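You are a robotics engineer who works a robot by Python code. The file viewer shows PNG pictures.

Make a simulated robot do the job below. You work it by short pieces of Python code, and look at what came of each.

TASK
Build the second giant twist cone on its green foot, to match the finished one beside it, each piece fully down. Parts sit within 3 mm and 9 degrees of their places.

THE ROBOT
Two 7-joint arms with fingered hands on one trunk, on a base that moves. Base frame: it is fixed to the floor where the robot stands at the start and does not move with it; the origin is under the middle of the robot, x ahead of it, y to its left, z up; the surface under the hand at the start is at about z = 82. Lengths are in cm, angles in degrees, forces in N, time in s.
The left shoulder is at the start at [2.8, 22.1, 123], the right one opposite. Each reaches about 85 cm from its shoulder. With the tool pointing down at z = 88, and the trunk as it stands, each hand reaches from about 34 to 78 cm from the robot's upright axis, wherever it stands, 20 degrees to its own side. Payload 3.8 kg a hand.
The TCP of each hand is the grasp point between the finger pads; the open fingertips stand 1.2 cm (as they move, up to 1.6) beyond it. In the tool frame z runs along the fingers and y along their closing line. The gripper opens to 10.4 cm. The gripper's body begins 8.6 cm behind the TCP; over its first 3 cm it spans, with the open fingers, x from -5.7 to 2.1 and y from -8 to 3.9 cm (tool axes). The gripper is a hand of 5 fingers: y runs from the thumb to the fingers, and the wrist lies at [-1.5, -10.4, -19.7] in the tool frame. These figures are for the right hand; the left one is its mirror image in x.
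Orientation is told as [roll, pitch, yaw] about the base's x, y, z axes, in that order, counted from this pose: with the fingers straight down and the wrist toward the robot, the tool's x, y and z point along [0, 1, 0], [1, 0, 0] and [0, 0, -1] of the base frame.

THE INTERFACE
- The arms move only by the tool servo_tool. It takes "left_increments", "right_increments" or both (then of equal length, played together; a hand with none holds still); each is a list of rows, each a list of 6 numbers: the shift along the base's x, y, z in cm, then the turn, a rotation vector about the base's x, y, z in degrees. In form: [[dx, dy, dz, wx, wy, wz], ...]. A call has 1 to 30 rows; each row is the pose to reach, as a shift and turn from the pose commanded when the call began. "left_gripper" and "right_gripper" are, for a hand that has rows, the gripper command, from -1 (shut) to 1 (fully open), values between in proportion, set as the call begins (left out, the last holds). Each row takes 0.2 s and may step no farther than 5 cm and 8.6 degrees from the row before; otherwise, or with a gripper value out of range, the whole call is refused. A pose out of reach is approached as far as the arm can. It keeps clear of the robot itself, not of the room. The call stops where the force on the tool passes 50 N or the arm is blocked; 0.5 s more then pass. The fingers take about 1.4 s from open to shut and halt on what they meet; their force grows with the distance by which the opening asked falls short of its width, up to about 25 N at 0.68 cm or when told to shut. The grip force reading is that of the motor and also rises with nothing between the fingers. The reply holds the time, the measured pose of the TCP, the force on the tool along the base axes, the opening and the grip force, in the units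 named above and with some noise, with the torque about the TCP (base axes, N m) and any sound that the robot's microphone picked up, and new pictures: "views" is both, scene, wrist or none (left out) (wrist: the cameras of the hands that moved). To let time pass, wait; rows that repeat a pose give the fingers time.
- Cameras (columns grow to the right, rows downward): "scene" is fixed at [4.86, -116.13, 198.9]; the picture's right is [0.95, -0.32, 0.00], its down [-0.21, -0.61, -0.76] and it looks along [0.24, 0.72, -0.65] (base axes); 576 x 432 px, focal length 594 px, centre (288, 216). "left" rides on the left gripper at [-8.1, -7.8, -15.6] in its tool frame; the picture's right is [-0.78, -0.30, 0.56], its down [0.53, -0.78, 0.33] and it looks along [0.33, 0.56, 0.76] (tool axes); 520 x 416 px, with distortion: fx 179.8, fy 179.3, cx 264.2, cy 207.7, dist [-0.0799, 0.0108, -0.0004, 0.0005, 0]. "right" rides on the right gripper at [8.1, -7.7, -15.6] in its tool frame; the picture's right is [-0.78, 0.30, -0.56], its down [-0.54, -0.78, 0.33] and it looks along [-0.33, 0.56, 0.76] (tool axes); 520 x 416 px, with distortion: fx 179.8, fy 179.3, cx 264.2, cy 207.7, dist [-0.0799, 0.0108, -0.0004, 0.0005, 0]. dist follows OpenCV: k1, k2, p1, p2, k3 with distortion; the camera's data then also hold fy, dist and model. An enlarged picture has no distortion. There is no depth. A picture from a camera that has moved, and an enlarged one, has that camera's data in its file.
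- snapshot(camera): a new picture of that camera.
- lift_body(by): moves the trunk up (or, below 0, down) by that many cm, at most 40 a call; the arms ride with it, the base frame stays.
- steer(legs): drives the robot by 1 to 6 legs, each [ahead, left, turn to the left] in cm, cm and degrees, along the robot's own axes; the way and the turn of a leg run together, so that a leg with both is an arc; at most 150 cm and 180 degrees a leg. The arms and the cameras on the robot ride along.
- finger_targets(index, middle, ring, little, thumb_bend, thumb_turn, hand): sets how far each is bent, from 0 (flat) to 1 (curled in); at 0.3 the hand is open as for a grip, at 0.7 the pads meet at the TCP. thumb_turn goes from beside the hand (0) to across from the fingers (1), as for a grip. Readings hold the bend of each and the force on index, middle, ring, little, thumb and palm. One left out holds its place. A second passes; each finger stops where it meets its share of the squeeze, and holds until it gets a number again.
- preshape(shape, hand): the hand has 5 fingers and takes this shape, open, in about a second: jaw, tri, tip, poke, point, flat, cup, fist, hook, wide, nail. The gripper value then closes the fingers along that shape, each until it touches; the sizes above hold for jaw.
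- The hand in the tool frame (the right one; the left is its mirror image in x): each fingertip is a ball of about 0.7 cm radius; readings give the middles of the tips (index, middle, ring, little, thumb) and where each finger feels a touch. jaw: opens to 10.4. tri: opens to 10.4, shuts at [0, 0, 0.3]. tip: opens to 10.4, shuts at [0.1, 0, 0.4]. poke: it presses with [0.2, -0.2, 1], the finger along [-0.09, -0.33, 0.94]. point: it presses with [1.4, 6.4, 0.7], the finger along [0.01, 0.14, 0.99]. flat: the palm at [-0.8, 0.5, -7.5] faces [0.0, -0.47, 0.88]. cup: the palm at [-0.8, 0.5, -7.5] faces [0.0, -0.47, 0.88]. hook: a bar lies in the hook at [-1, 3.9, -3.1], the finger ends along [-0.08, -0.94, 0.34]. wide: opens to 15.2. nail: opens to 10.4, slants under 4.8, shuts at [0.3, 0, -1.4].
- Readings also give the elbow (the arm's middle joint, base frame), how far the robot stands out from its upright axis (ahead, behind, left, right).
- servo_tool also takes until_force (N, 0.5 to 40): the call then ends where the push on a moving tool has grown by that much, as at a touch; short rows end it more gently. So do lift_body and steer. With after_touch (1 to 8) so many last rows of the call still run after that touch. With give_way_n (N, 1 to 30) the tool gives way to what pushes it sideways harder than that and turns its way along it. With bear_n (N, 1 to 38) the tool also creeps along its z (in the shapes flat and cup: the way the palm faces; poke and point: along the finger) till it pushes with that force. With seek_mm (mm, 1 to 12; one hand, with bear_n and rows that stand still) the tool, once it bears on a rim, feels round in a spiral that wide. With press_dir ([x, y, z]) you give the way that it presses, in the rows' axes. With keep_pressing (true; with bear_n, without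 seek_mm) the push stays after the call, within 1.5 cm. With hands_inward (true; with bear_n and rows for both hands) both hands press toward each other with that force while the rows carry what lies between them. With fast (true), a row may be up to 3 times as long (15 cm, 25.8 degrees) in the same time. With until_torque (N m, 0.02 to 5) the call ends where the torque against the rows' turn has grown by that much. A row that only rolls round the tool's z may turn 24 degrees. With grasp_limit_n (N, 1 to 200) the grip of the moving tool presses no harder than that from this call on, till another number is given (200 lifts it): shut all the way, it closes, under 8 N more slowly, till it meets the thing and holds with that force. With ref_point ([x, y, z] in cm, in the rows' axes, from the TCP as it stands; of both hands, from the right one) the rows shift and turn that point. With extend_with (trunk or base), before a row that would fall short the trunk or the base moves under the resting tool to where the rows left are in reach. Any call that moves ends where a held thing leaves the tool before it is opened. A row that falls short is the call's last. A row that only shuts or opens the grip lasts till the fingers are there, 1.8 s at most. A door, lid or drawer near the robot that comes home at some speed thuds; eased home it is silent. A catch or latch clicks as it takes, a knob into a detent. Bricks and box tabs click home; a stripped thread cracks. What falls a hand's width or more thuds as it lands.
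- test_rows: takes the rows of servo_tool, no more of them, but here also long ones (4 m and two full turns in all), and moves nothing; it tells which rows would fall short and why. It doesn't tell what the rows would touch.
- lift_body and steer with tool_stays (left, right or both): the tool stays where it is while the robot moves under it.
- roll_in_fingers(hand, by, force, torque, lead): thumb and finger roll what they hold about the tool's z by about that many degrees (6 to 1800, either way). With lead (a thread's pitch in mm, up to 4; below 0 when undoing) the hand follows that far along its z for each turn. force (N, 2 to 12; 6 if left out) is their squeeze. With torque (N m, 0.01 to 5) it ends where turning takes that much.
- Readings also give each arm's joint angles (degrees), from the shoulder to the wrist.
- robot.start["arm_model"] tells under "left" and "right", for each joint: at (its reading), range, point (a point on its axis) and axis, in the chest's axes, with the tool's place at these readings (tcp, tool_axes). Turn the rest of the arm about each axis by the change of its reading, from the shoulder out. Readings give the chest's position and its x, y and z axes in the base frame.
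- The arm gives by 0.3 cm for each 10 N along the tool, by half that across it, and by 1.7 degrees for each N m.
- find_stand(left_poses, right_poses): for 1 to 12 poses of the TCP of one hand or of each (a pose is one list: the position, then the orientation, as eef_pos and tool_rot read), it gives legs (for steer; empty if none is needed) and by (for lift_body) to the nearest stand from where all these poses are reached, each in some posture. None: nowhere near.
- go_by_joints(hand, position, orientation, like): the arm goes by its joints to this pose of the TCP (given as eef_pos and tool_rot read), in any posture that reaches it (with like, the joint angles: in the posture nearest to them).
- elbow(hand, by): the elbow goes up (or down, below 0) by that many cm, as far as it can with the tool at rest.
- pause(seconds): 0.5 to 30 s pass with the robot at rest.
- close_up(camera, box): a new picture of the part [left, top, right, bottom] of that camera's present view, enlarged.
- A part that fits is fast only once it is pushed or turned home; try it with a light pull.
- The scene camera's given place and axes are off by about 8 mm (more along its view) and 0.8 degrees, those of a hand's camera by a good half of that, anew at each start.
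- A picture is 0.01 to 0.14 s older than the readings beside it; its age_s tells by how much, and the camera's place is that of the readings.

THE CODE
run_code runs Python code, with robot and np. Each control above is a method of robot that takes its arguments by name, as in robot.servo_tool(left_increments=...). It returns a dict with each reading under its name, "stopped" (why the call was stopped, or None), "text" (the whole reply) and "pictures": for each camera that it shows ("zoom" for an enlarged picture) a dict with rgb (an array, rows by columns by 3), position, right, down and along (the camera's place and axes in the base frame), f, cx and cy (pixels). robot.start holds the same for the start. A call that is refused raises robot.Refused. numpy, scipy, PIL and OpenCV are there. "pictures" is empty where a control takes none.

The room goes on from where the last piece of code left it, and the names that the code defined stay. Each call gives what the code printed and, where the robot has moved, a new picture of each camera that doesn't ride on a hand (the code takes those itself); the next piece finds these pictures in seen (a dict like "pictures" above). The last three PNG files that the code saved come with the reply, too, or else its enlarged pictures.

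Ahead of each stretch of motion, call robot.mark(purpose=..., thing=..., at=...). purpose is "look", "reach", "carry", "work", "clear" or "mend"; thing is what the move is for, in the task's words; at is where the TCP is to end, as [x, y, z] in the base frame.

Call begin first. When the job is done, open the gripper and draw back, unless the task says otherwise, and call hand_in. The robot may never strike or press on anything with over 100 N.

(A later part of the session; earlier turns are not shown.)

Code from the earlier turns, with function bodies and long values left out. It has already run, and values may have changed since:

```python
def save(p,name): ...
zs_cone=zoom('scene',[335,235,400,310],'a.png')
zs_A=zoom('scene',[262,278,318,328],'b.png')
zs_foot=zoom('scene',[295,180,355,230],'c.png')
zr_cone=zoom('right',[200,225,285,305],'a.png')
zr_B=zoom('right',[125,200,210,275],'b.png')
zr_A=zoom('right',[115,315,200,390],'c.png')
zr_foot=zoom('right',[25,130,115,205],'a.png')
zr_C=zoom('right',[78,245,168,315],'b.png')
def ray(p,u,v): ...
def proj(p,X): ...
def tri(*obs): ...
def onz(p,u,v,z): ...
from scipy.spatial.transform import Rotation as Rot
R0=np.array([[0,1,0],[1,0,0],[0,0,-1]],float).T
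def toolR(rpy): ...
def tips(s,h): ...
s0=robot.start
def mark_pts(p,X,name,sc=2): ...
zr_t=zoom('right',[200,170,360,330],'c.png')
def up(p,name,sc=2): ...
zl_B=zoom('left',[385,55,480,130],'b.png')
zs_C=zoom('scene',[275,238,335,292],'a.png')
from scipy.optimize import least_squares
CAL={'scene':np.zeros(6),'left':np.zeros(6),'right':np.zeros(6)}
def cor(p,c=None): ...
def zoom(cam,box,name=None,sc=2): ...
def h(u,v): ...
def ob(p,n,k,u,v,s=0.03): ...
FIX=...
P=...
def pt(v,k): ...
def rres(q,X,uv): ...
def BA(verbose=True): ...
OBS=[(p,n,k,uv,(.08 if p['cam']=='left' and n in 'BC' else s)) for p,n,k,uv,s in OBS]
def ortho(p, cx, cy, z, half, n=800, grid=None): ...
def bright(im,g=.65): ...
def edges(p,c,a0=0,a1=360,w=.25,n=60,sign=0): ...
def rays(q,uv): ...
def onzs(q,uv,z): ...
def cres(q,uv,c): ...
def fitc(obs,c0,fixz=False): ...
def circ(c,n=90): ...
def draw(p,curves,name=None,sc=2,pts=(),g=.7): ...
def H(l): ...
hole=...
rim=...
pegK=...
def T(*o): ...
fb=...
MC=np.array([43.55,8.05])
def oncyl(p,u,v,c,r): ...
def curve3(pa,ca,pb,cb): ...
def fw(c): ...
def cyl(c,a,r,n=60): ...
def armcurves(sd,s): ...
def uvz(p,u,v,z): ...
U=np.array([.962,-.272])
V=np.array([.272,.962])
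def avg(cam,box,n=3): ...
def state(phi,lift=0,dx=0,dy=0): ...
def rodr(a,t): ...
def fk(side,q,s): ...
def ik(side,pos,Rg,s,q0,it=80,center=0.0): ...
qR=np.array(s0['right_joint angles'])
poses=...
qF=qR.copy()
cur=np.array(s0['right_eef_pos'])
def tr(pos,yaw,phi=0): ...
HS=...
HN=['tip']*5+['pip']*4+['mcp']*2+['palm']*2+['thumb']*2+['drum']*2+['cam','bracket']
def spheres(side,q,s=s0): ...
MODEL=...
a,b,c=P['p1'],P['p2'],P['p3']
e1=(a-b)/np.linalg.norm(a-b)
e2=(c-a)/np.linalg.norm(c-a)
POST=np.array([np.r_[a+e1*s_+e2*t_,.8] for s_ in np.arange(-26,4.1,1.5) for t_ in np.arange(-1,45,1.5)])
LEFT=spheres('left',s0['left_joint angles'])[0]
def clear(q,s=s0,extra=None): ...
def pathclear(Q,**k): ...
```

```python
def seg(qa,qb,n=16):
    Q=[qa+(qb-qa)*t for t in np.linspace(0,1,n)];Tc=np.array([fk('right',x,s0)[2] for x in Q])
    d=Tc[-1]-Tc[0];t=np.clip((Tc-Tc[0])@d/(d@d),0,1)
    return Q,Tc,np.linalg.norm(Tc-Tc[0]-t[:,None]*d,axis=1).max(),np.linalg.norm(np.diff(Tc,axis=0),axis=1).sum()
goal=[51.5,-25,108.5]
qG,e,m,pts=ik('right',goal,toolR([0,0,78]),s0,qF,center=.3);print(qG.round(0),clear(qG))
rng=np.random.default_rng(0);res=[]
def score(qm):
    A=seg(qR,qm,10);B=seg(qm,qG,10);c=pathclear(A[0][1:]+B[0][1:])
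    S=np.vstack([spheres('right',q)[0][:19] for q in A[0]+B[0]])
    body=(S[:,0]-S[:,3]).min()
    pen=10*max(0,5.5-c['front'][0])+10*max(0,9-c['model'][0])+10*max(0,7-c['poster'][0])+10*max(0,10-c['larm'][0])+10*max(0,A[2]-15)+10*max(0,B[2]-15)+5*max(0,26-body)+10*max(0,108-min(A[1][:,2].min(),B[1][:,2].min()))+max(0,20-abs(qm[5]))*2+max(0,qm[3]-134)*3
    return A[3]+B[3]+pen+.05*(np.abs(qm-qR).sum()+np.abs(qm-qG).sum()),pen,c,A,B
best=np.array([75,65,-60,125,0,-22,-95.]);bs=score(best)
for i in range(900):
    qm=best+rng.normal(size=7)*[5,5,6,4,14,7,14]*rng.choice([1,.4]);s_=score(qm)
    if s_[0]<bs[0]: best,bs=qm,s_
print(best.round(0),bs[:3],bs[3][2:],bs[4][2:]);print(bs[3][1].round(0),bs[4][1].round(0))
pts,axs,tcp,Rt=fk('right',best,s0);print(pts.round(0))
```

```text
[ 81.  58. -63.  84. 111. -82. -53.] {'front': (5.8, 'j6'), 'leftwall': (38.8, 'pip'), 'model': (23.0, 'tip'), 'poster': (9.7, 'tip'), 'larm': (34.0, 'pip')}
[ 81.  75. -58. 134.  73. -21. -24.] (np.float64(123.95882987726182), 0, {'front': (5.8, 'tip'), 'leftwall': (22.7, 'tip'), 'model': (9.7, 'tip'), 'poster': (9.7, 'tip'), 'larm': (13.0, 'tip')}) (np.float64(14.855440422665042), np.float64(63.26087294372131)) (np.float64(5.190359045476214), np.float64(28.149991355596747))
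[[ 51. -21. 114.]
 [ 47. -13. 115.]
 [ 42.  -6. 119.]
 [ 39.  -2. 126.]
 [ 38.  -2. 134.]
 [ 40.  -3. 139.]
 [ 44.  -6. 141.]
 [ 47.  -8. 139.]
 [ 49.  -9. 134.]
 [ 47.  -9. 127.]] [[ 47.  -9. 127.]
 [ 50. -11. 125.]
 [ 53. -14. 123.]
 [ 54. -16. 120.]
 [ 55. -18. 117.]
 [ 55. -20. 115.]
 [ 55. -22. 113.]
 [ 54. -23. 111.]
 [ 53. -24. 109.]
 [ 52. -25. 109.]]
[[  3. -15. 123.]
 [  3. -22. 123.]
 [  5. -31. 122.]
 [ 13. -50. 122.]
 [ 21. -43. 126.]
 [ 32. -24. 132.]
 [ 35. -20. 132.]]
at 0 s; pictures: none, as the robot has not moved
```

```python
def score(qm):
    A=seg(qR,qm,12);B=seg(qm,qG,10);c=pathclear(A[0][1:]+B[0][1:-1])
    S=np.vstack([spheres('right',q)[0][:19] for q in A[0]+B[0]])
    body=(S[:,0]-S[:,3]).min()
    pen=10*max(0,6.0-c['front'][0])+10*max(0,14-c['model'][0])+10*max(0,8-c['poster'][0])+10*max(0,13-c['larm'][0])+10*max(0,A[2]-14.5)+10*max(0,B[2]-14.5)+5*max(0,25-body)+10*max(0,108-min(A[1][:,2].min(),B[1][:,2].min()))+max(0,20-abs(qm[5]))*2+max(0,qm[3]-134)*3
    return A[3]+B[3]+pen+.05*(np.abs(qm-qR).sum()+np.abs(qm-qG).sum()),pen,c,A,B
goal=[50.5,-24.5,109]
qG,e,m,pts=ik('right',goal,toolR([0,0,78]),s0,qF,center=.3)
bs=score(best)
for i in range(1500):
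    qm=best+rng.normal(size=7)*[5,5,6,4,14,7,14]*rng.choice([1,.4,.15]);s_=score(qm)
    if s_[0]<bs[0]: best,bs=qm,s_
print(best.round(0),qG.round(0),bs[:3],bs[3][2:],bs[4][2:]);print(bs[3][1].round(0).tolist(),bs[4][1].round(0).tolist())
pts,axs,tcpM,RtM=fk('right',best,s0);print(pts.round(0))
rpyM=Rot.from_matrix(RtM@R0.T).as_euler('xyz',degrees=True);print(tcpM,rpyM)
```

```text
[ 87.  85. -52. 132.  82. -25. -13.] [ 81.  59. -63.  87. 111. -82. -51.] (np.float64(139.00344849167612), np.float64(8.707615579056966), {'front': (6.0, 'tip'), 'leftwall': (25.5, 'tip'), 'model': (13.2, 'tip'), 'poster': (11.0, 'tip'), 'larm': (16.9, 'tip')}) (np.float64(14.503113862685575), np.float64(66.31633617344238)) (np.float64(5.031642056384172), np.float64(29.24057224127166))
[[51.0, -21.0, 114.0], [48.0, -15.0, 115.0], [44.0, -9.0, 119.0], [41.0, -5.0, 126.0], [40.0, -4.0, 133.0], [40.0, -5.0, 139.0], [41.0, -8.0, 144.0], [44.0, -11.0, 147.0], [47.0, -14.0, 147.0], [48.0, -16.0, 144.0], [49.0, -17.0, 139.0], [47.0, -17.0, 134.0]] [[47.0, -17.0, 134.0], [49.0, -19.0, 132.0], [51.0, -20.0, 129.0], [53.0, -21.0, 126.0], [53.0, -22.0, 122.0], [54.0, -23.0, 119.0], [53.0, -24.0, 116.0], [53.0, -24.0, 113.0], [52.0, -24.0, 111.0], [51.0, -24.0, 109.0]]
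[[  3. -15. 123.]
 [  3. -22. 123.]
 [  4. -31. 123.]
 [  8. -51. 124.]
 [ 16. -46. 129.]
 [ 29. -30. 138.]
 [ 33. -26. 138.]]
[ 46.76353021 -16.72740191 134.37685297] [-54.91136783 -37.92302889  79.59017477]
at 0 s; pictures: none, as the robot has not moved
```

```python
def show(r,side='right'):
    print('stopped:',r['stopped'],'t',r['time'])
    for k in ('eef_pos','tool_rot','wrist_force','wrist_torque','opening','gripper_force','finger forces','fingertips','joint angles','elbow'): print('  ',k,r.get(side+'_'+k))
    print('   chest',r.get('chest position'),[l for l in r['text'].split('\n') if any(w in l for w in ('sound','touch','short','heard'))])
robot.mark(purpose='reach',thing='waffle cone',at=[53.85,-27.2,99])
r=robot.go_by_joints(hand='right',position=[float(x) for x in tcpM],orientation=[float(x) for x in rpyM],like=[float(x) for x in best]);show(r)
q1=np.array(r['right_joint angles'])
Q,Tc,dev,L=seg(q1,qG);c=pathclear(Q);print(dev,c)
if r['stopped'] is None and q1[5]<0 and c['front'][0]>4 and dev<15:
    r=robot.go_by_joints(hand='right',position=goal,orientation=[0,0,78],like=[float(x) for x in qG]);show(r)
```

```text
stopped: None t 4.6
   eef_pos [46.74, -16.68, 134.37]
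   tool_rot [-54.7, -37.9, 79.5]
   wrist_force [0.7, -0.2, -1.3]
   wrist_torque [0.02, 0.0, -0.04]
   opening 10.38
   gripper_force 0.0
   finger forces [0.0, 0.0, 0.1, 0.0, 0.0, 0.0]
   fingertips [[0.64, 5.86, 0.32], [-1.11, 5.89, 0.41], [-2.82, 6.01, -0.01], [-4.36, 5.72, -1.92], [-0.01, -5.95, 0.24]]
   joint angles [87.9, 85.1, -53.6, 131.7, 82.2, -25.3, -13.7]
   elbow [8.09, -51.06, 123.95]
   chest [-1.06, -0.04, 123.12] []
4.996731889681047 {'front': (6.0, 'tip'), 'leftwall': (33.8, 'tip'), 'model': (22.4, 'tip'), 'poster': (10.4, 'tip'), 'larm': (30.3, 'pip')}
stopped: None t 6.5
   eef_pos [50.56, -24.55, 108.9]
   tool_rot [0.1, 0.1, 78.3]
   wrist_force [-0.4, -0.3, 1.2]
   wrist_torque [0.02, 0.0, 0.02]
   opening 10.39
   gripper_force 0.0
   finger forces [0.1, 0.0, 0.0, 0.1, 0.0, 0.0]
   fingertips [[0.64, 5.86, 0.32], [-1.11, 5.89, 0.41], [-2.82, 6.01, -0.01], [-4.36, 5.72, -1.92], [-0.01, -5.95, 0.24]]
   joint angles [79.8, 58.9, -61.2, 87.0, 110.7, -83.1, -50.7]
   elbow [20.23, -45.45, 119.78]
   chest [-1.19, -0.07, 122.93] []
at 7 s; pictures: scene
```

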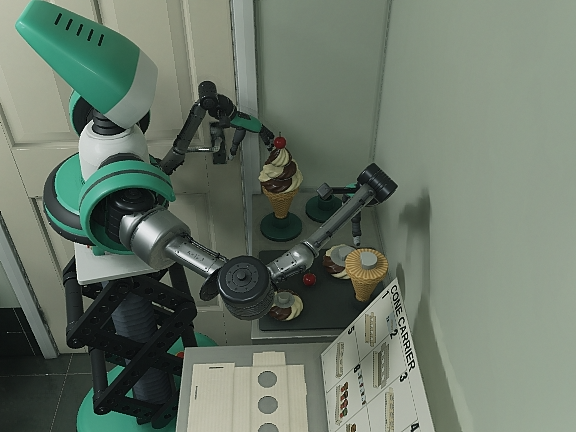

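```python
r=robot.preshape(shape='tri',hand='right');show(r);s1=r
def snap(cam,name=None):
    p=robot.snapshot(camera=cam)['pictures'][cam];p['cam']=cam
    if name: up(p,name)
    return p
r1=snap('right','a.png')
def look(cam,X,rad,name=None,ref=None,sc=2):
    ref=ref or snap(cam);q=cor(ref);X=np.array(X,float)
    d=np.array([[1,0,0],[-1,0,0],[0,1,0],[0,-1,0],[0,0,.6],[0,0,-.6],[.7,.7,0],[-.7,.7,0],[.7,-.7,0],[-.7,-.7,0]])*rad
    uv=proj(q,X+d);Hh,Ww=ref['rgb'].shape[:2]
    box=[max(0,uv[:,0].min()),max(0,uv[:,1].min()),min(Ww,uv[:,0].max()),min(Hh,uv[:,1].max())]
    return zoom(cam,box,name,sc)
def junc(n): return np.array([pt(P[n],k) for k in range(4)])
r1B=look('right',P['B'][:3],6,ref=r1);draw(r1B,[circ(P['B']),junc('B')],'b.png',g=1)
r1C=look('right',[43,-11,86],7,ref=r1);draw(r1C,[circ(P['C'],12),P['stem']],'c.png',g=1)
```

```text
stopped: None t 7.4
   eef_pos [50.58, -24.6, 108.94]
   tool_rot [0.0, 0.1, 78.1]
   wrist_force [0.5, 0.3, 0.4]
   wrist_torque [0.01, 0.0, 0.01]
   opening 10.22
   gripper_force 0.0
   finger forces [0.0, 0.0, 0.0, 0.1, 0.1, 0.0]
   fingertips [[0.75, 5.78, 0.26], [-0.95, 5.9, 0.37], [-2.52, -0.74, -5.29], [-3.7, -0.88, -5.71], [0.02, -6.06, 0.24]]
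   joint angles [79.8, 59.0, -61.2, 87.1, 110.6, -83.0, -50.6]
   elbow [20.23, -45.45, 119.78]
   chest [-1.18, -0.08, 122.93] []
at 7 s; pictures: scene, a.png, b.png, c.png
```

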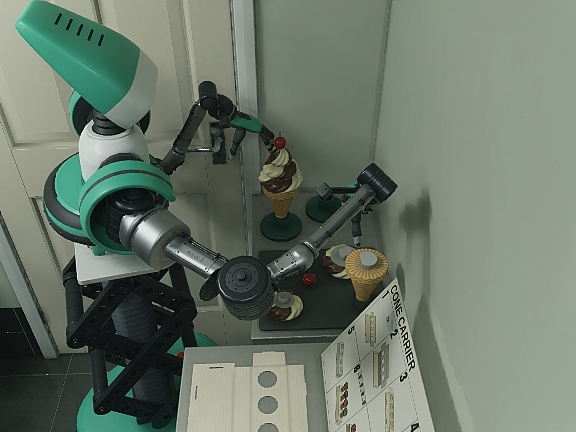

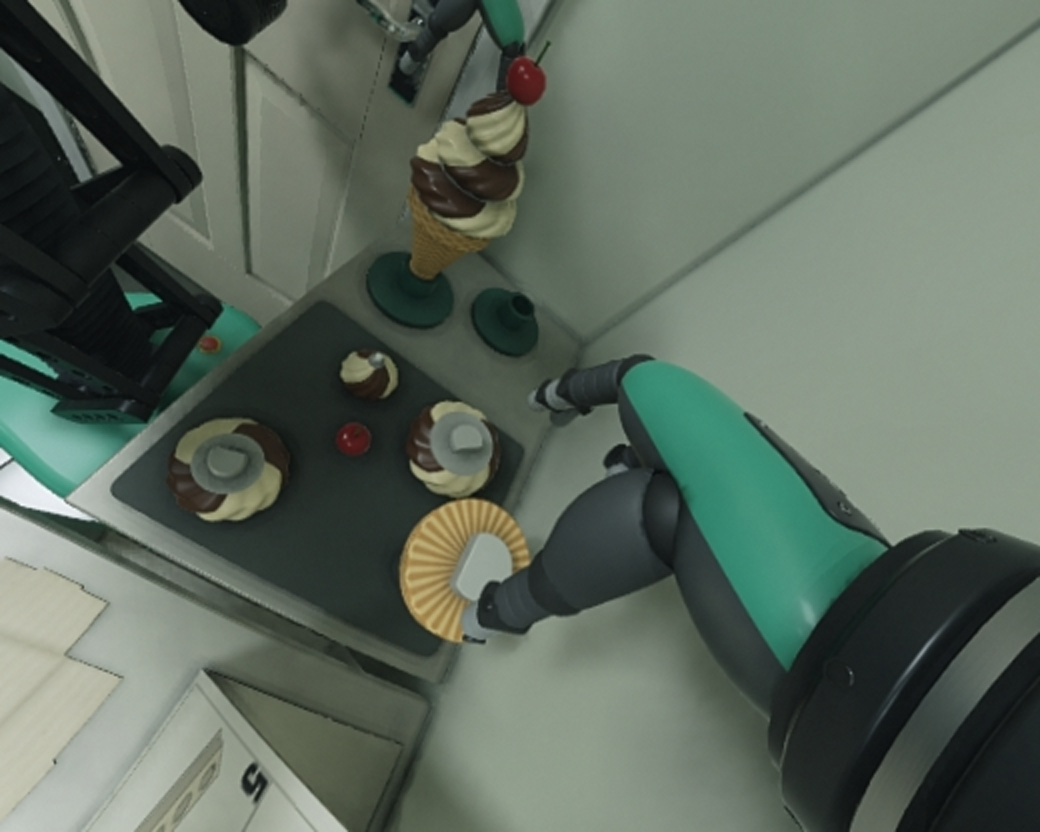

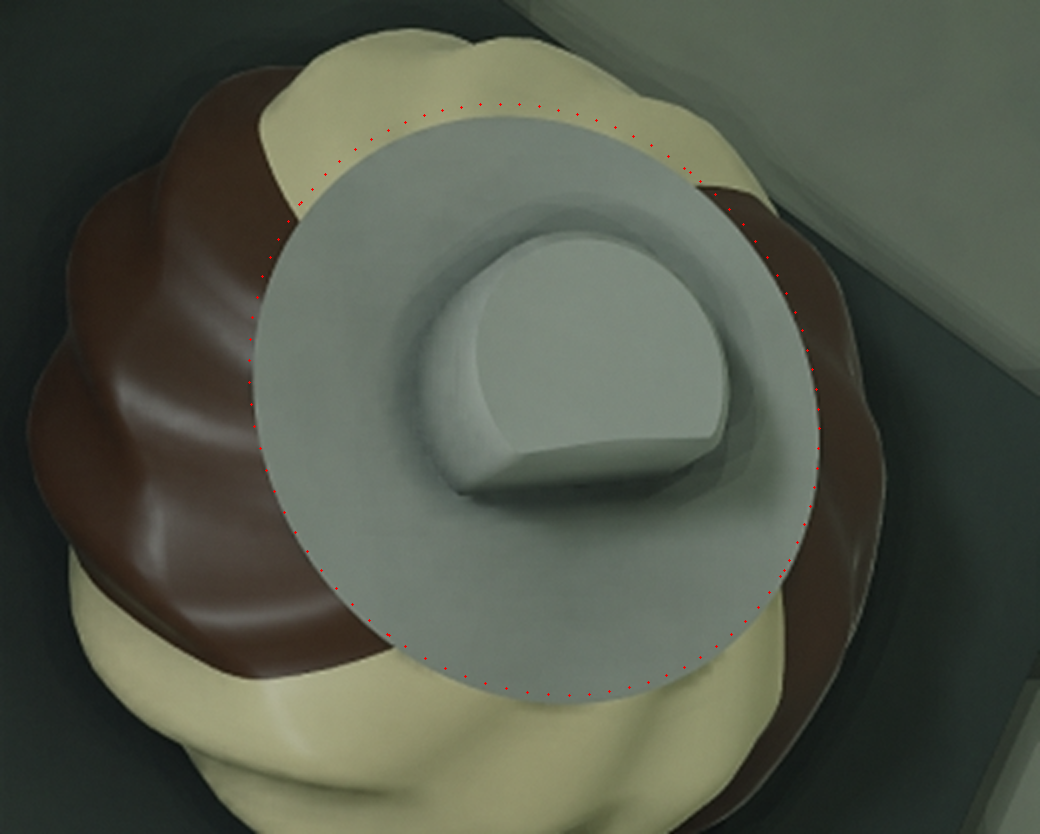

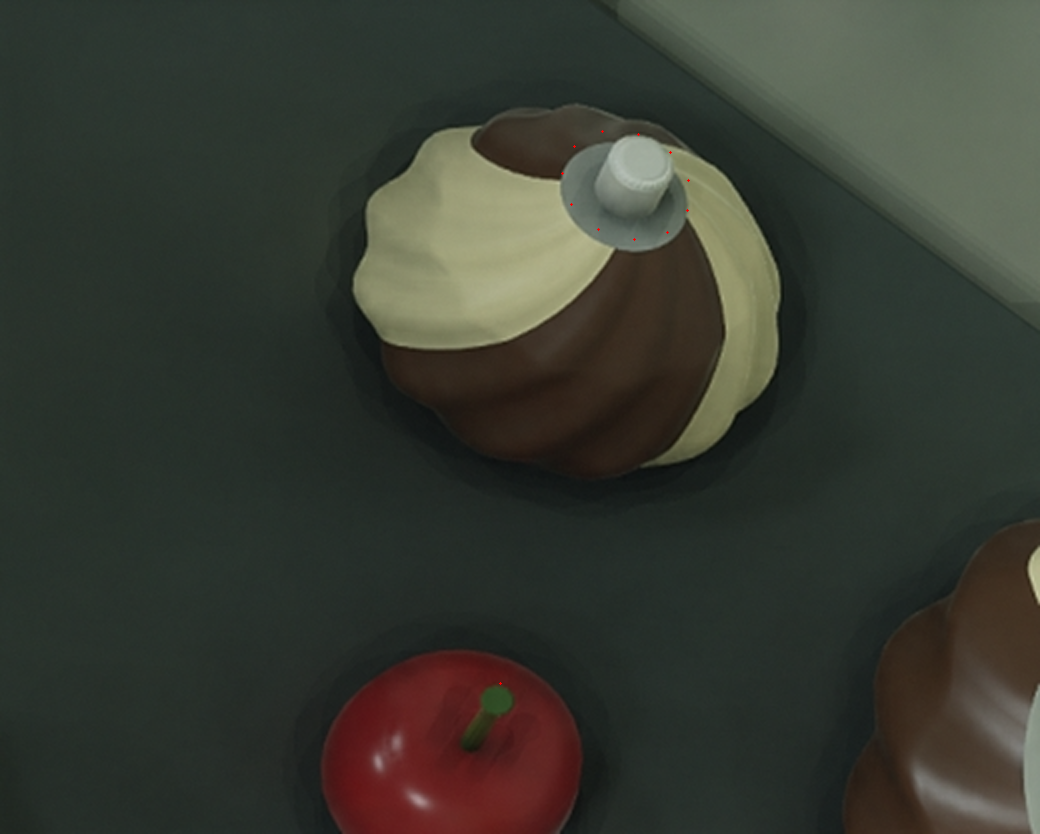

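```python
r1A=look('right',P['A'][:3],5,ref=r1);draw(r1A,[circ(P['A'])],'a.png',g=1)
r1K=look('right',rim[:3],6,ref=r1);draw(r1K,[circ(rim),circ(pegK)],'b.png',g=1)
r1F=look('right',[58.75,11.5,85],7,ref=r1);draw(r1F,[circ(hole,30),circ(fb)],'c.png',g=.6)
for p in (r1,r1A,r1B,r1K,r1F): print(p['position'],p['along'])
```

```text
[ 41.04 -30.37 124.49] [ 0.4408  0.4742 -0.7621]
[ 41.04 -30.37 124.49] [ 0.4408  0.4742 -0.7621]
[ 41.04 -30.37 124.49] [ 0.4408  0.4742 -0.7621]
[ 41.04 -30.37 124.49] [ 0.4408  0.4742 -0.7621]
[ 41.04 -30.37 124.49] [ 0.4408  0.4742 -0.7621]
at 7 s; pictures: a.png, b.png, c.png
```

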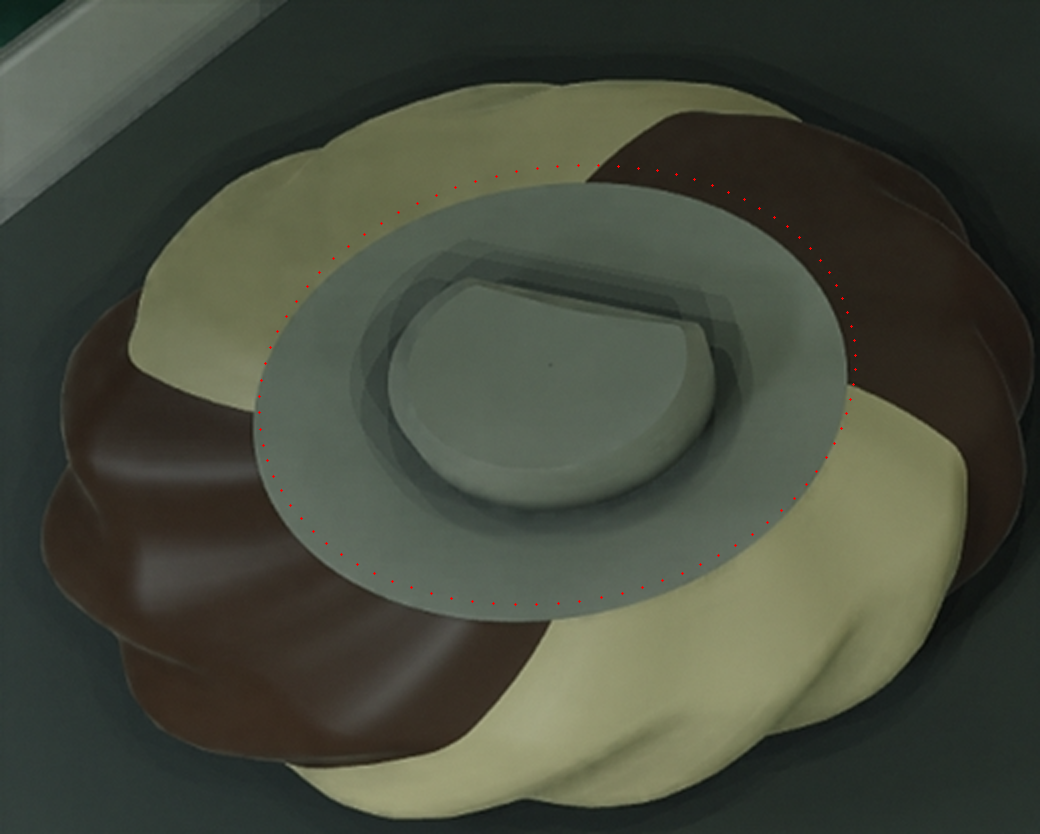

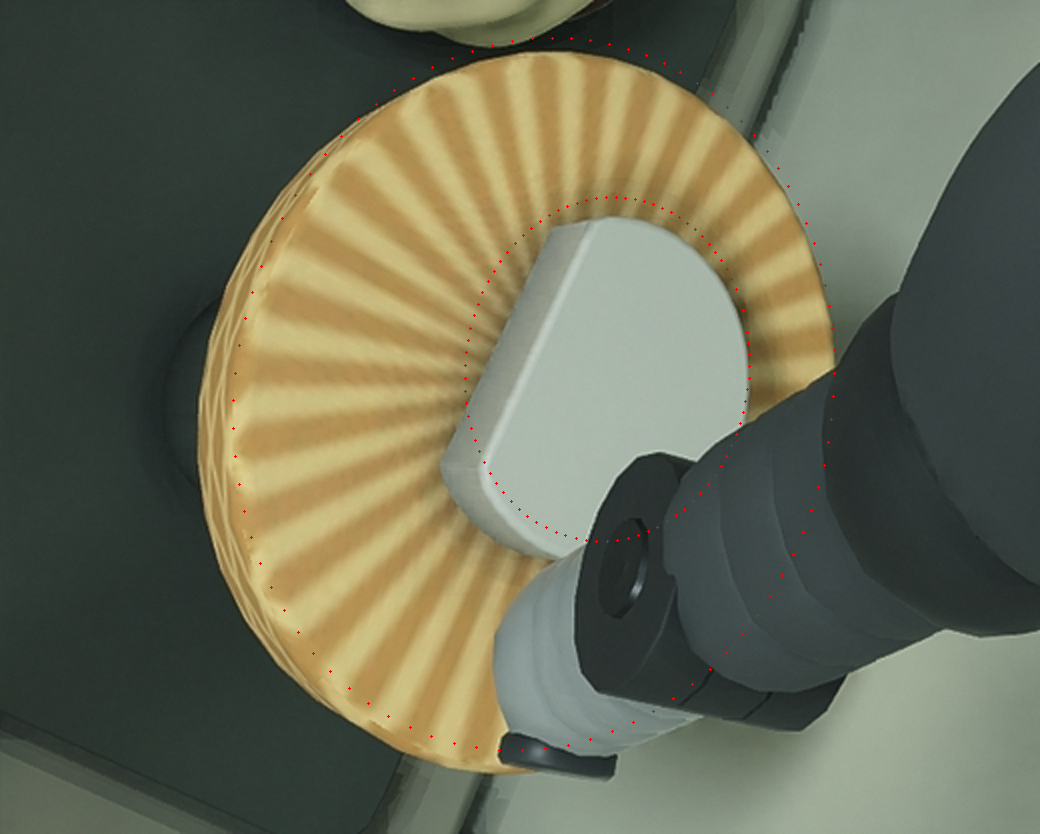

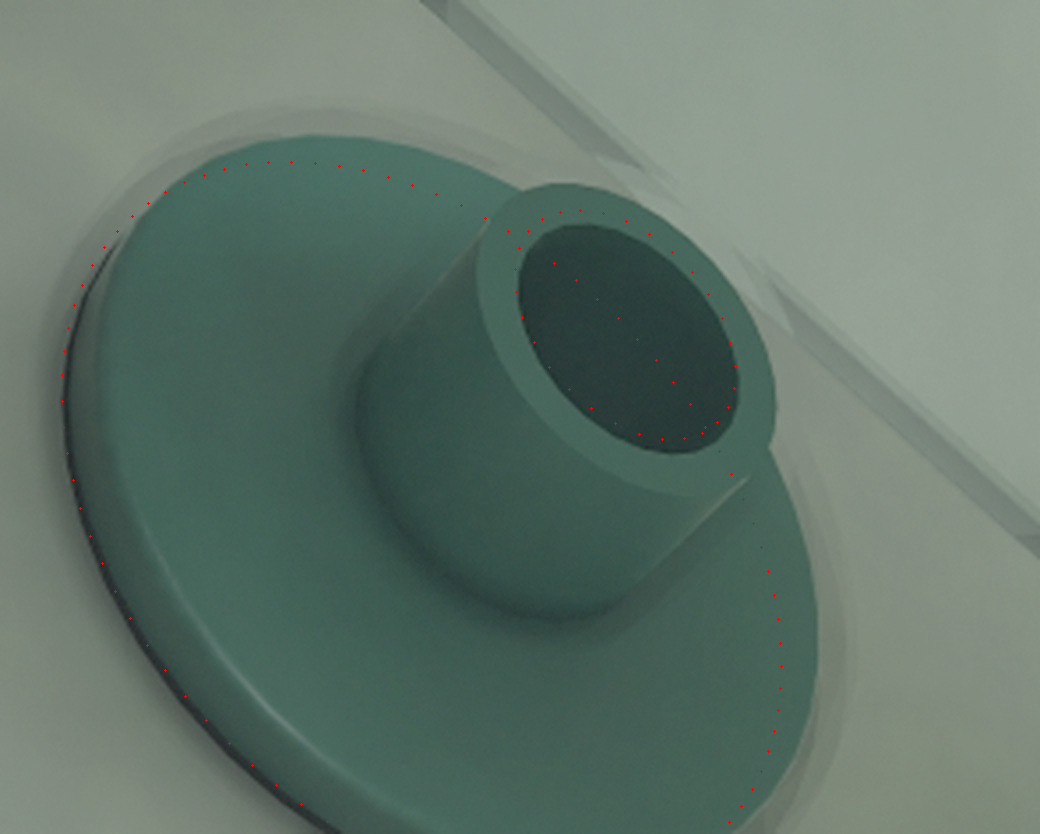

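```python
POSE={}
def pkey(p): return (p['cam'],)+tuple(np.round(p['position'],2))+tuple(np.round(p['along'],4))
def cor(p,c=None,d=None):
    c=CAL[p['cam']] if c is None else c
    if d is None: d=POSE.get(pkey(p),np.zeros(6))
    c=c+d
    M=np.stack([p['right'],p['down'],p['along']],1)
    U_,_,Vt=np.linalg.svd(M);M=U_@Vt
    M2=M@Rot.from_rotvec(c[3:],degrees=True).as_matrix()
    q=dict(p);q['position']=p['position']+M@c[:3];q['right'],q['down'],q['along']=M2.T
    return q
CE=[]
def addc(p,n,a0=0,a1=360,w=.3,sign=0,s=.02,nn=36):
    c=P[n][:4]
    for it in range(3):
        e=edges(p,c,a0,a1,w=w if it==0 else .12,n=nn,sign=sign)
        f=lambda x:cres(cor(p),e,np.r_[x,c[2],c[3]])
        x=least_squares(f,c[:2],loss='cauchy',f_scale=.03).x;c=np.r_[x,c[2:4]]
    rr=cres(cor(p),e,c);e=e[np.abs(rr-np.median(rr))<.06]
    CE.append((p,n,e,s*np.sqrt(len(e)/4)));return len(e),round(float(np.std(cres(cor(p),e,c))),3),(c[:2]-P[n][:2]).round(2)
P['hole']=hole.copy();P['rim']=rim.copy();P['fb']=fb.copy()
for a in [(zr_B,'B'),(r1B,'B'),(zl_B,'B',60,260),(zs_cone,'B',80,230),(zr_A,'A'),(r1A,'A'),(zs_A,'A'),(zr_C,'C'),(r1C,'C',160,380),(zs_C,'C',150,350)]: print(a[1],addc(*a))
for a in [(zr_foot,'hole',0,360,.3,1),(r1F,'hole',0,360,.35,1),(zs_foot,'hole',70,230,.3,1)]: print(a[1],addc(*a))
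for k,uv in enumerate([(697,186),(299,220),(395,648),(781,583)]): ob(r1B,'B',k,*uv)
for k,uv in enumerate([(847,384),(586,182),(254,411),(551,620)]): ob(r1A,'A',k,*uv)
ob(r1C,'C',2,561,179);ob(r1C,'C',3,613,248);ob(r1C,'C',0,688,217);ob(r1C,'stem',None,497,700)
ob(r1K,'k1',None,593,226,.06);ob(r1K,'k2',None,486,470,.06)
OBS=[(p,n,k,uv,(max(s,.06) if k is not None else s)) for p,n,k,uv,s in OBS]
def BA(verbose=True):
    names=[n for n in P if any(o[1]==n for o in OBS+CE)];cams=['scene','left','right']
    keys=sorted({pkey(o[0]) for o in OBS+CE+FIX if o[0]['cam']=='right'})
    x0=np.concatenate([CAL[c] for c in cams]+[P[n] for n in names]+[POSE.get(k,np.zeros(6)) for k in keys])
    def un(x):
        C={c:x[6*i:6*i+6] for i,c in enumerate(cams)};i=18;Q={};D={}
        for n in names: Q[n]=x[i:i+len(P[n])];i+=len(P[n])
        for k in keys: D[k]=x[i:i+6];i+=6
        return C,Q,D
    pk={id(o[0]):pkey(o[0]) for o in OBS+CE+FIX}
    def f(x):
        C,Q,D=un(x);r=[];cache={}
        def cc(p):
            if id(p) not in cache: cache[id(p)]=cor(p,C[p['cam']],D.get(pk[id(p)],np.zeros(6)))
            return cache[id(p)]
        for p,n,k,uv,s in OBS: r.append(rres(cc(p),pt(Q[n],k),uv)/s)
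        for p,X,uv,s in FIX: r.append(rres(cc(p),X,uv)/s)
        for p,n,e,s in CE: r.append(cres(cc(p),e,Q[n])/s)
        r.append([(Q['k1'][2]-Q['k2'][2])/.05])
        r.append(C['scene']/[.8,.8,1.3,.8,.8,.8])
        for c in ('left','right'): r.append(C[c]/[.45,.45,.7,.45,.45,.45])
        for k in keys: r.append(D[k]/[.04,.04,.04,.08,.08,.08])
        return np.concatenate(r)
    s=least_squares(f,x0,loss='soft_l1',f_scale=2,max_nfev=12);C,Q,D=un(s.x);CAL.update(C);P.update(Q);POSE.update(D)
    sd=np.sqrt(np.diag(np.linalg.pinv(s.jac.T@s.jac)));Cs,Qs,_=un(sd)
    if verbose:
        for c in cams: print(c,C[c].round(2),Cs[c].round(2))
        for n in names: print(n,Q[n].round(2),Qs[n].round(2))
        for k in keys: print(D[k].round(2))
        print('cost',s.cost,len(s.fun),'fix',s.fun[2*len(OBS):2*len(OBS)+2*len(FIX)].round(1))
BA()
```

```text
B (35, 0.01, array([0.03, 0.03]))
B (35, 0.012, array([ 0.06, -0.15]))
B (35, 0.011, array([ 0.19, -0.07]))
B (35, 0.012, array([0.05, 0.17]))
A (36, 0.015, array([-0.01,  0.02]))
A (35, 0.011, array([ 0.03, -0.21]))
A (35, 0.005, array([-0.01,  0.06]))
C (36, 0.007, array([-0.01,  0.01]))
C (35, 0.005, array([ 0.03, -0.2 ]))
C (34, 0.01, array([-0.  ,  0.06]))
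hole (36, 0.005, array([0.04, 0.02]))
hole (36, 0.007, array([ 0.09, -0.22]))
hole (36, 0.005, array([-0.01, -0.02]))
scene [ 0.22 -0.18 -1.55 -0.56 -0.33 -0.03] [0.47 0.34 0.53 0.13 0.18 0.18]
left [ 0.5  -0.1   0.98  0.08  0.07 -0.21] [0.16 0.14 0.22 0.26 0.29 0.19]
right [ 0.21 -0.51  0.86  0.01  0.07  0.26] [0.09 0.1  0.13 0.17 0.14 0.17]
B [ 54.9  -13.16  86.52   4.01  71.66] [0.08 0.07 0.18 0.02 0.38]
A [ 34.53 -22.45  86.1    2.71  21.02] [0.09 0.09 0.18 0.01 0.45]
C [42.68 -7.97 87.31  0.9   8.18] [0.08 0.09 0.18 0.01 1.3 ]
stem [ 43.61 -16.18  87.43] [0.07 0.08 0.18]
k1 [ 53.24 -25.1   99.17] [0.07 0.08 0.15]
k2 [ 52.2  -28.71  99.17] [0.08 0.08 0.15]
mch [ 43.51   8.09 112.15] [0.2  0.24 0.21]
p1 [ 51.31 -43.04 105.85] [0.11 0.13 0.14]
p2 [ 44.97 -41.37  94.6 ] [0.11 0.12 0.16]
p3 [ 48.57 -52.66 105.71] [0.14 0.16 0.15]
hole [58.84 11.56 87.12  1.84] [0.16 0.19 0.26 0.01]
[ 0.   -0.02 -0.01  0.02  0.   -0.01]
[-0.    0.01  0.01 -0.02 -0.    0.02]
cost 35.80421674286388 626 fix [ 0.6  0.1  0.1  0.   0.1  0.2 -0.3  0.4 -0.2  0.2  0.  -0.1  0.1 -0.2 -0.2 -0.7  0.4  0.2 -0.5 -0.4  0.   0.1  0.1 -0.3]
at 7 s; pictures: none, as the robot has not moved
```

```python
obsK=[(zs_cone,H([(570,191),(640,205),(688,270),(660,325),(590,349)])),(zr_t,H([(355,400),(398,425),(412,470),(398,510),(310,420)])),(r1K,H([(615,217),(680,239),(730,295),(749,380),(515,528),(492,498)]))]
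pegK,e=fitc(obsK,pegK);print('pegK',pegK.round(2),e)
obsR=[(zs_cone,H([(322,330),(400,195),(550,156),(720,195),(815,340),(560,505),(400,440),(740,465)])),(zr_t,H([(320,337),(448,480),(410,375),(240,375),(410,575),(260,600)])),(r1K,H([(560,52),(690,92),(790,205),(833,350),(430,85),(490,772)]))]
rim,e=fitc(obsR,rim);print('rim',rim.round(2),e)
print('flat corners at base',T((r1K,441,466),(zs_cone,512,385)),T((r1K,553,227),(zr_t,281,466)))
d=P['k2']-P['k1'];print('flat',np.degrees(np.arctan2(d[1],d[0]))-90+360)
stand,e=fitc([(zs_cone,H([(412,705),(440,757),(530,779),(600,760),(631,710)])),(zr_cone,H([(213,455),(222,405),(228,505)]))],[53.85,-27.2,86,2.6]);print('stand',stand,e)
zs_m3=zoom('scene',[250,130,345,245],'a.png')
qn=np.array(s1['right_joint angles'])
for pos in ([53.95,-27.2,99.3],[58.84,11.56,99.9]):
  for yaw in (74,78,82,86):
    q,e,m,pts=ik('right',pos,toolR([0,0,yaw]),s0,qn);print(pos,yaw,q.round(0),clear(q))
```

```text
pegK [ 54.   -27.25  99.28   2.36] 0.020174637510803173
rim [ 54.   -27.28  97.6    5.14] 0.026150150557112894
flat corners at base (array([ 52.12, -28.69,  97.84]), [0.02, 0.02]) (array([ 53.16, -25.06,  97.85]), [0.01, 0.01])
flat 163.9427053845081
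stand [ 53.88915674 -27.33094697  86.11711292   2.42704883] 0.003927682108982644
[53.95, -27.2, 99.3] 74 [ 72.  56. -64.  78. 108. -74. -59.] {'front': (3.5, 'mcp'), 'leftwall': (40.3, 'pip'), 'model': (24.1, 'pip'), 'poster': (4.9, 'drum'), 'larm': (38.2, 'pip')}
[53.95, -27.2, 99.3] 78 [ 72.  55. -64.  75. 109. -77. -64.] {'front': (3.1, 'j6'), 'leftwall': (40.2, 'pip'), 'model': (23.9, 'pip'), 'poster': (4.9, 'drum'), 'larm': (38.0, 'pip')}
[53.95, -27.2, 99.3] 82 [ 73.  53. -64.  73. 110. -80. -68.] {'front': (2.5, 'j6'), 'leftwall': (40.0, 'pip'), 'model': (23.8, 'pip'), 'poster': (4.9, 'drum'), 'larm': (38.0, 'pip')}
[53.95, -27.2, 99.3] 86 [ 73.  52. -64.  70. 110. -83. -72.] {'front': (1.8, 'j6'), 'leftwall': (39.9, 'pip'), 'model': (23.7, 'pip'), 'poster': (5.0, 'drum'), 'larm': (37.9, 'pip')}
[58.84, 11.56, 99.9] 74 [ 83.   1. -74.  46.  92. -62. -34.] {'front': (9.0, 'j6'), 'leftwall': (1.7, 'pip'), 'model': (2.8, 'cam'), 'poster': (25.6, 'elbow'), 'larm': (12.0, 'mcp')}
[58.84, 11.56, 99.9] 78 [ 83.  -1. -73.  42.  94. -64. -41.] {'front': (8.4, 'j6'), 'leftwall': (1.6, 'pip'), 'model': (3.5, 'cam'), 'poster': (26.4, 'elbow'), 'larm': (11.8, 'mcp')}
[58.84, 11.56, 99.9] 82 [ 84.  -4. -72.  37.  96. -67. -48.] {'front': (7.7, 'j6'), 'leftwall': (1.4, 'pip'), 'model': (4.1, 'cam'), 'poster': (27.5, 'elbow'), 'larm': (11.6, 'mcp')}
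[58.84, 11.56, 99.9] 86 [ 85.  -7. -72.  31.  98. -69. -55.] {'front': (7.1, 'j6'), 'leftwall': (1.3, 'pip'), 'model': (4.8, 'cam'), 'poster': (28.9, 'elbow'), 'larm': (11.3, 'pip')}
at 7 s; pictures: a.png
```

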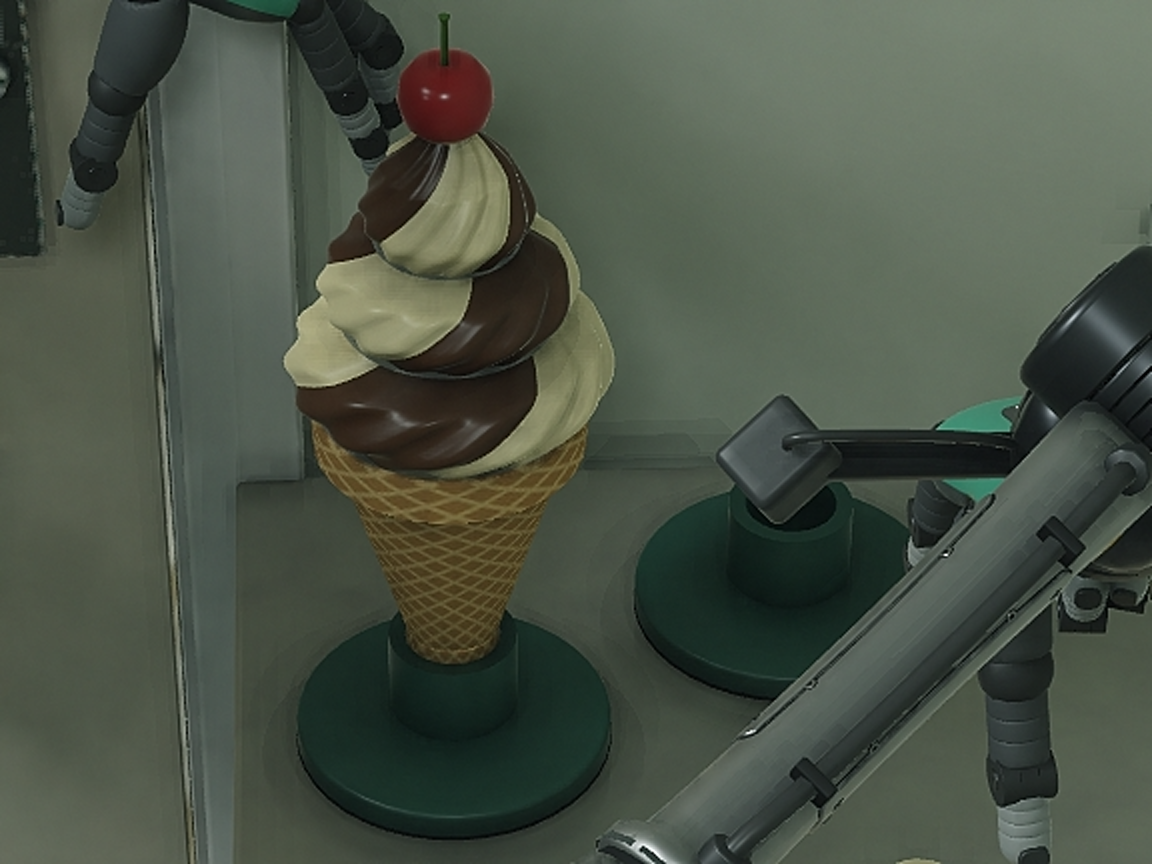

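```python
from scipy.interpolate import PchipInterpolator
CMD={'p':np.array(goal,float),'R':toolR([0,0,78])}
LAST={'r':s1}
def rows_for(wps,v=3.2,w=6.5,minrows=3,ease=True):
    # wps: list of (pos, rpy or yaw); smooth path from the commanded pose
    Ps=[CMD['p']];Es=[Rot.from_matrix(CMD['R']@R0.T).as_euler('xyz',degrees=True)]
    for p,o in wps:
        Ps.append(np.array(p,float));Es.append(np.array([0,0,o],float) if np.isscalar(o) else np.array(o,float))
    X=np.c_[np.array(Ps),np.array(Es)]
    L=np.r_[0,np.cumsum(np.maximum(np.maximum(np.linalg.norm(np.diff(X[:,:3],axis=0),axis=1)/v,np.linalg.norm(np.diff(X[:,3:],axis=0),axis=1)/w),1e-3))]
    f=PchipInterpolator(L,X) if len(X)>2 else (lambda t:X[0]+np.outer(t/L[-1],X[1]-X[0]))
    n=max(minrows,int(np.ceil(L[-1]*1.2))+1)
    while True:
        t=np.arange(1,n+1)/n
        if ease: t=.55*t+.45*(1-np.cos(np.pi*t))/2
        Y=f(t*L[-1]);Rs=[toolR(y[3:]) for y in Y]
        dp=np.linalg.norm(np.diff(np.vstack([X[0,:3],Y[:,:3]]),axis=0),axis=1).max()
        Ra=[CMD['R']]+Rs;dr=max(np.degrees(Rot.from_matrix(Ra[i+1]@Ra[i].T).magnitude()) for i in range(n))
        if dp<4.8 and dr<8.3: break
        n+=1
    rows=[[float(x) for x in np.r_[y[:3]-CMD['p'],Rot.from_matrix(R@CMD['R'].T).as_rotvec(degrees=True)]] for y,R in zip(Y,Rs)]
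    return rows,Y,Rs
def check(wps,extra=None,**k):
    rows,Y,Rs=rows_for(wps,**k);q=np.array(LAST['r']['right_joint angles']);Q=[]
    for y,R in zip(Y,Rs): q,e,m,_=ik('right',y[:3],R,s0,q);Q.append(q)
    t=robot.test_rows(right_increments=rows)['text'].split('\n')[0]
    print(len(rows),'rows;',t,'\n ',q.round(0),pathclear(Q,extra=extra));return t
def grip(op): return float(np.clip(op/10.3*2-1,-1,1))
def move(wps,g=None,v=3.2,w=6.5,minrows=3,ease=True,**k):
    rows,Y,Rs=rows_for(wps,v,w,minrows,ease)
    if g is not None: k['right_gripper']=g
    r=robot.servo_tool(right_increments=rows,**k);LAST['r']=r
    if r['stopped'] is None and 'bear_n' not in k and 'give_way_n' not in k: CMD['p']=Y[-1,:3].copy();CMD['R']=Rs[-1]
    else: CMD['p']=np.array(r['right_eef_pos']);CMD['R']=toolR(r['right_tool_rot'])
    show(r);print('   cmd',CMD['p'].round(2));return r
def hold(n=1,g=None,**k):
    if g is not None: k['right_gripper']=g
    r=robot.servo_tool(right_increments=[[0]*6]*n,**k);LAST['r']=r
    if r['stopped'] is not None or 'bear_n' in k or 'give_way_n' in k: CMD['p']=np.array(r['right_eef_pos']);CMD['R']=toolR(r['right_tool_rot'])
    show(r);return r
def tcp_for(c,off,yaw): return np.array(c,float)-toolR([0,0,yaw])@np.array(off,float)
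gK=tcp_for([54.0,-27.27,99.45],[-.05,.05,0],78);print(gK)
w=[(gK+[-.6,.5,5.5],78),(gK+[0,0,2.2],78)]
check(w)
r=move(w,g=grip(6.6),v=2.2)
p=look('right',[54,-27.3,99],5.5);draw(p,[circ(pegK),circ(rim),tips(r,'right')[[0,1,4]]],'a.png',g=1)
p2=look('scene',[54,-27.3,101],8);draw(p2,[circ(pegK),tips(r,'right')[[0,1,4]]],'b.png',g=.8)
```

```text
[ 53.94069704 -27.3085118   99.45      ]
5 rows; every row is in reach 
  [ 74.  55. -63.  75. 109. -79. -62.] {'front': (3.1, 'j6'), 'leftwall': (39.0, 'pip'), 'model': (23.2, 'tip'), 'poster': (6.2, 'drum'), 'larm': (34.3, 'pip')}
stopped: None t 9.2
   eef_pos [53.98, -27.34, 101.62]
   tool_rot [-0.1, 0.2, 78.2]
   wrist_force [-0.3, -0.2, 0.1]
   wrist_torque [-0.01, 0.02, -0.01]
   opening 6.67
   gripper_force 0.1
   finger forces [0.0, 0.0, 0.0, 0.0, 0.1, 0.0]
   fingertips [[0.97, 4.13, 0.42], [-0.86, 4.03, 0.46], [-2.54, -0.71, -5.54], [-3.76, -0.81, -6.1], [0.06, -4.17, 0.32]]
   joint angles [73.8, 54.6, -62.0, 74.9, 108.3, -80.1, -62.2]
   elbow [21.56, -44.42, 117.47]
   chest [-1.18, -0.08, 122.93] []
   cmd [ 53.94 -27.31 101.65]
at 9 s; pictures: scene, a.png, b.png
```

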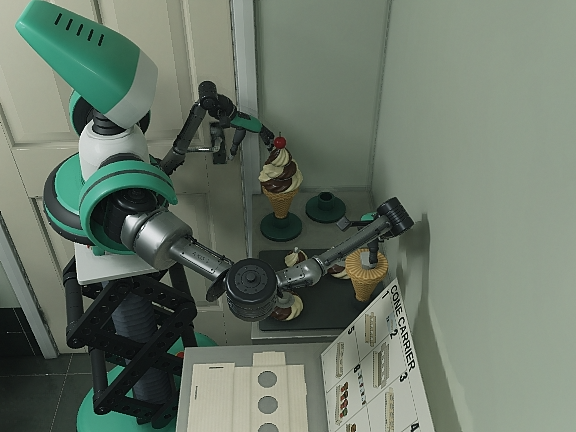

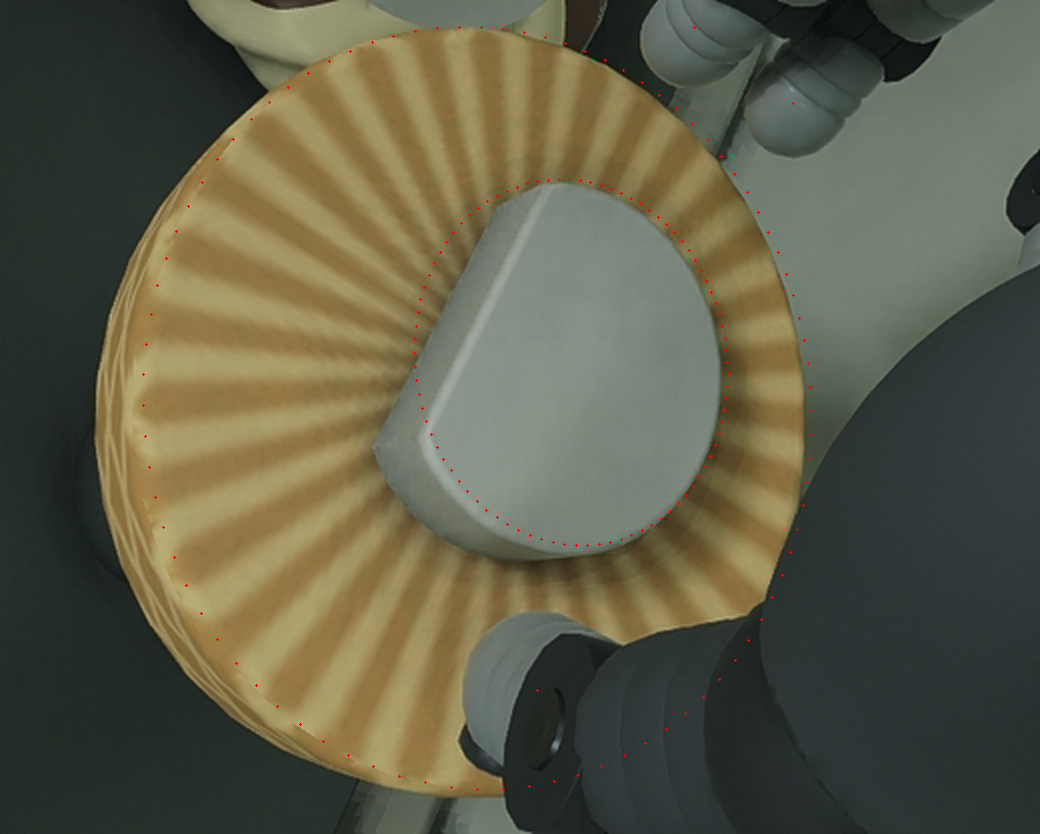

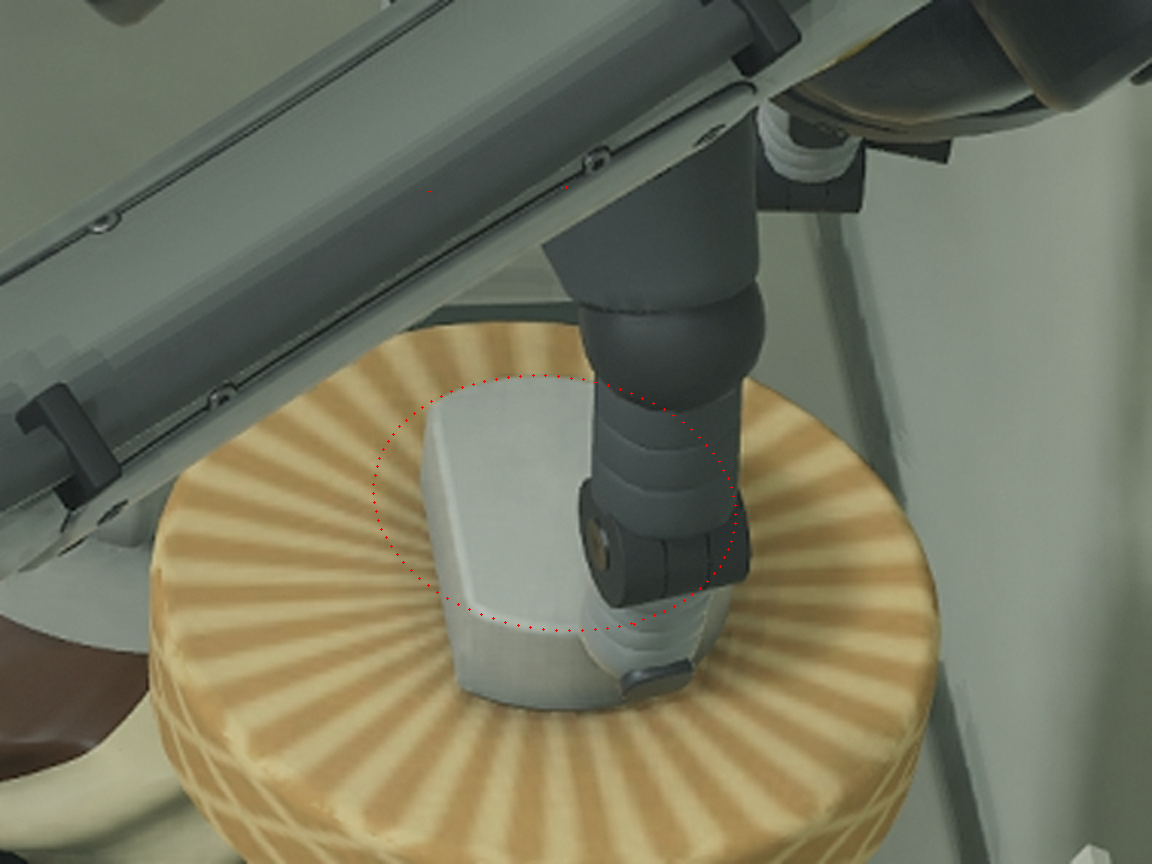

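```python
r=move([([53.94,-27.32,99.1],78)],until_force=4)
r=hold(1,g=-1,grasp_limit_n=20)
p=look('right',[54,-27.3,99],5.5);draw(p,[circ(pegK),circ(rim),tips(r,'right')[[0,1,4]]],'a.png',g=1)
p2=look('scene',[54,-27.3,94],11);draw(p2,[circ(pegK),circ(rim),circ(stand)],'b.png',g=.8)
```

```text
stopped: None t 10.7
   eef_pos [54.08, -27.43, 99.13]
   tool_rot [-0.1, 0.2, 78.2]
   wrist_force [-0.4, 0.3, 0.9]
   wrist_torque [0.0, 0.01, 0.0]
   opening 6.66
   gripper_force 0.1
   finger forces [0.0, 0.4, 0.0, 0.0, 0.1, 0.0]
   fingertips [[0.97, 4.13, 0.42], [-0.86, 4.03, 0.46], [-2.54, -0.71, -5.54], [-3.76, -0.81, -6.1], [0.06, -4.17, 0.32]]
   joint angles [71.1, 54.4, -62.1, 74.4, 107.9, -77.9, -64.0]
   elbow [21.12, -44.26, 116.41]
   chest [-1.18, -0.08, 122.93] ['right_touch: [-, [-1.32, 3.92, 1.21], -, -, -]']
   cmd [ 53.94 -27.32  99.1 ]
stopped: None t 12.2
   eef_pos [54.08, -27.41, 99.14]
   tool_rot [0.0, 0.1, 78.2]
   wrist_force [0.7, 0.2, 0.9]
   wrist_torque [0.06, -0.02, -0.03]
   opening 3.96
   gripper_force 19.5
   finger forces [7.1, 6.4, 0.0, 0.1, 12.1, 0.0]
   fingertips [[0.94, 2.68, 0.47], [-0.9, 2.63, 0.44], [-2.4, -0.68, -5.76], [-3.61, -0.74, -6.39], [0.01, -2.87, 0.25]]
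   joint angles [71.1, 54.4, -62.1, 74.4, 107.9, -77.9, -64.0]
   elbow [21.12, -44.26, 116.41]
   chest [-1.17, -0.07, 122.93] ['right_touch: [[0.8, 2.27, 0.61], [-0.78, 2.19, 0.38], -, -, [-0.06, -2.42, 0.26]]']
at 12 s; pictures: scene, a.png, b.png
```

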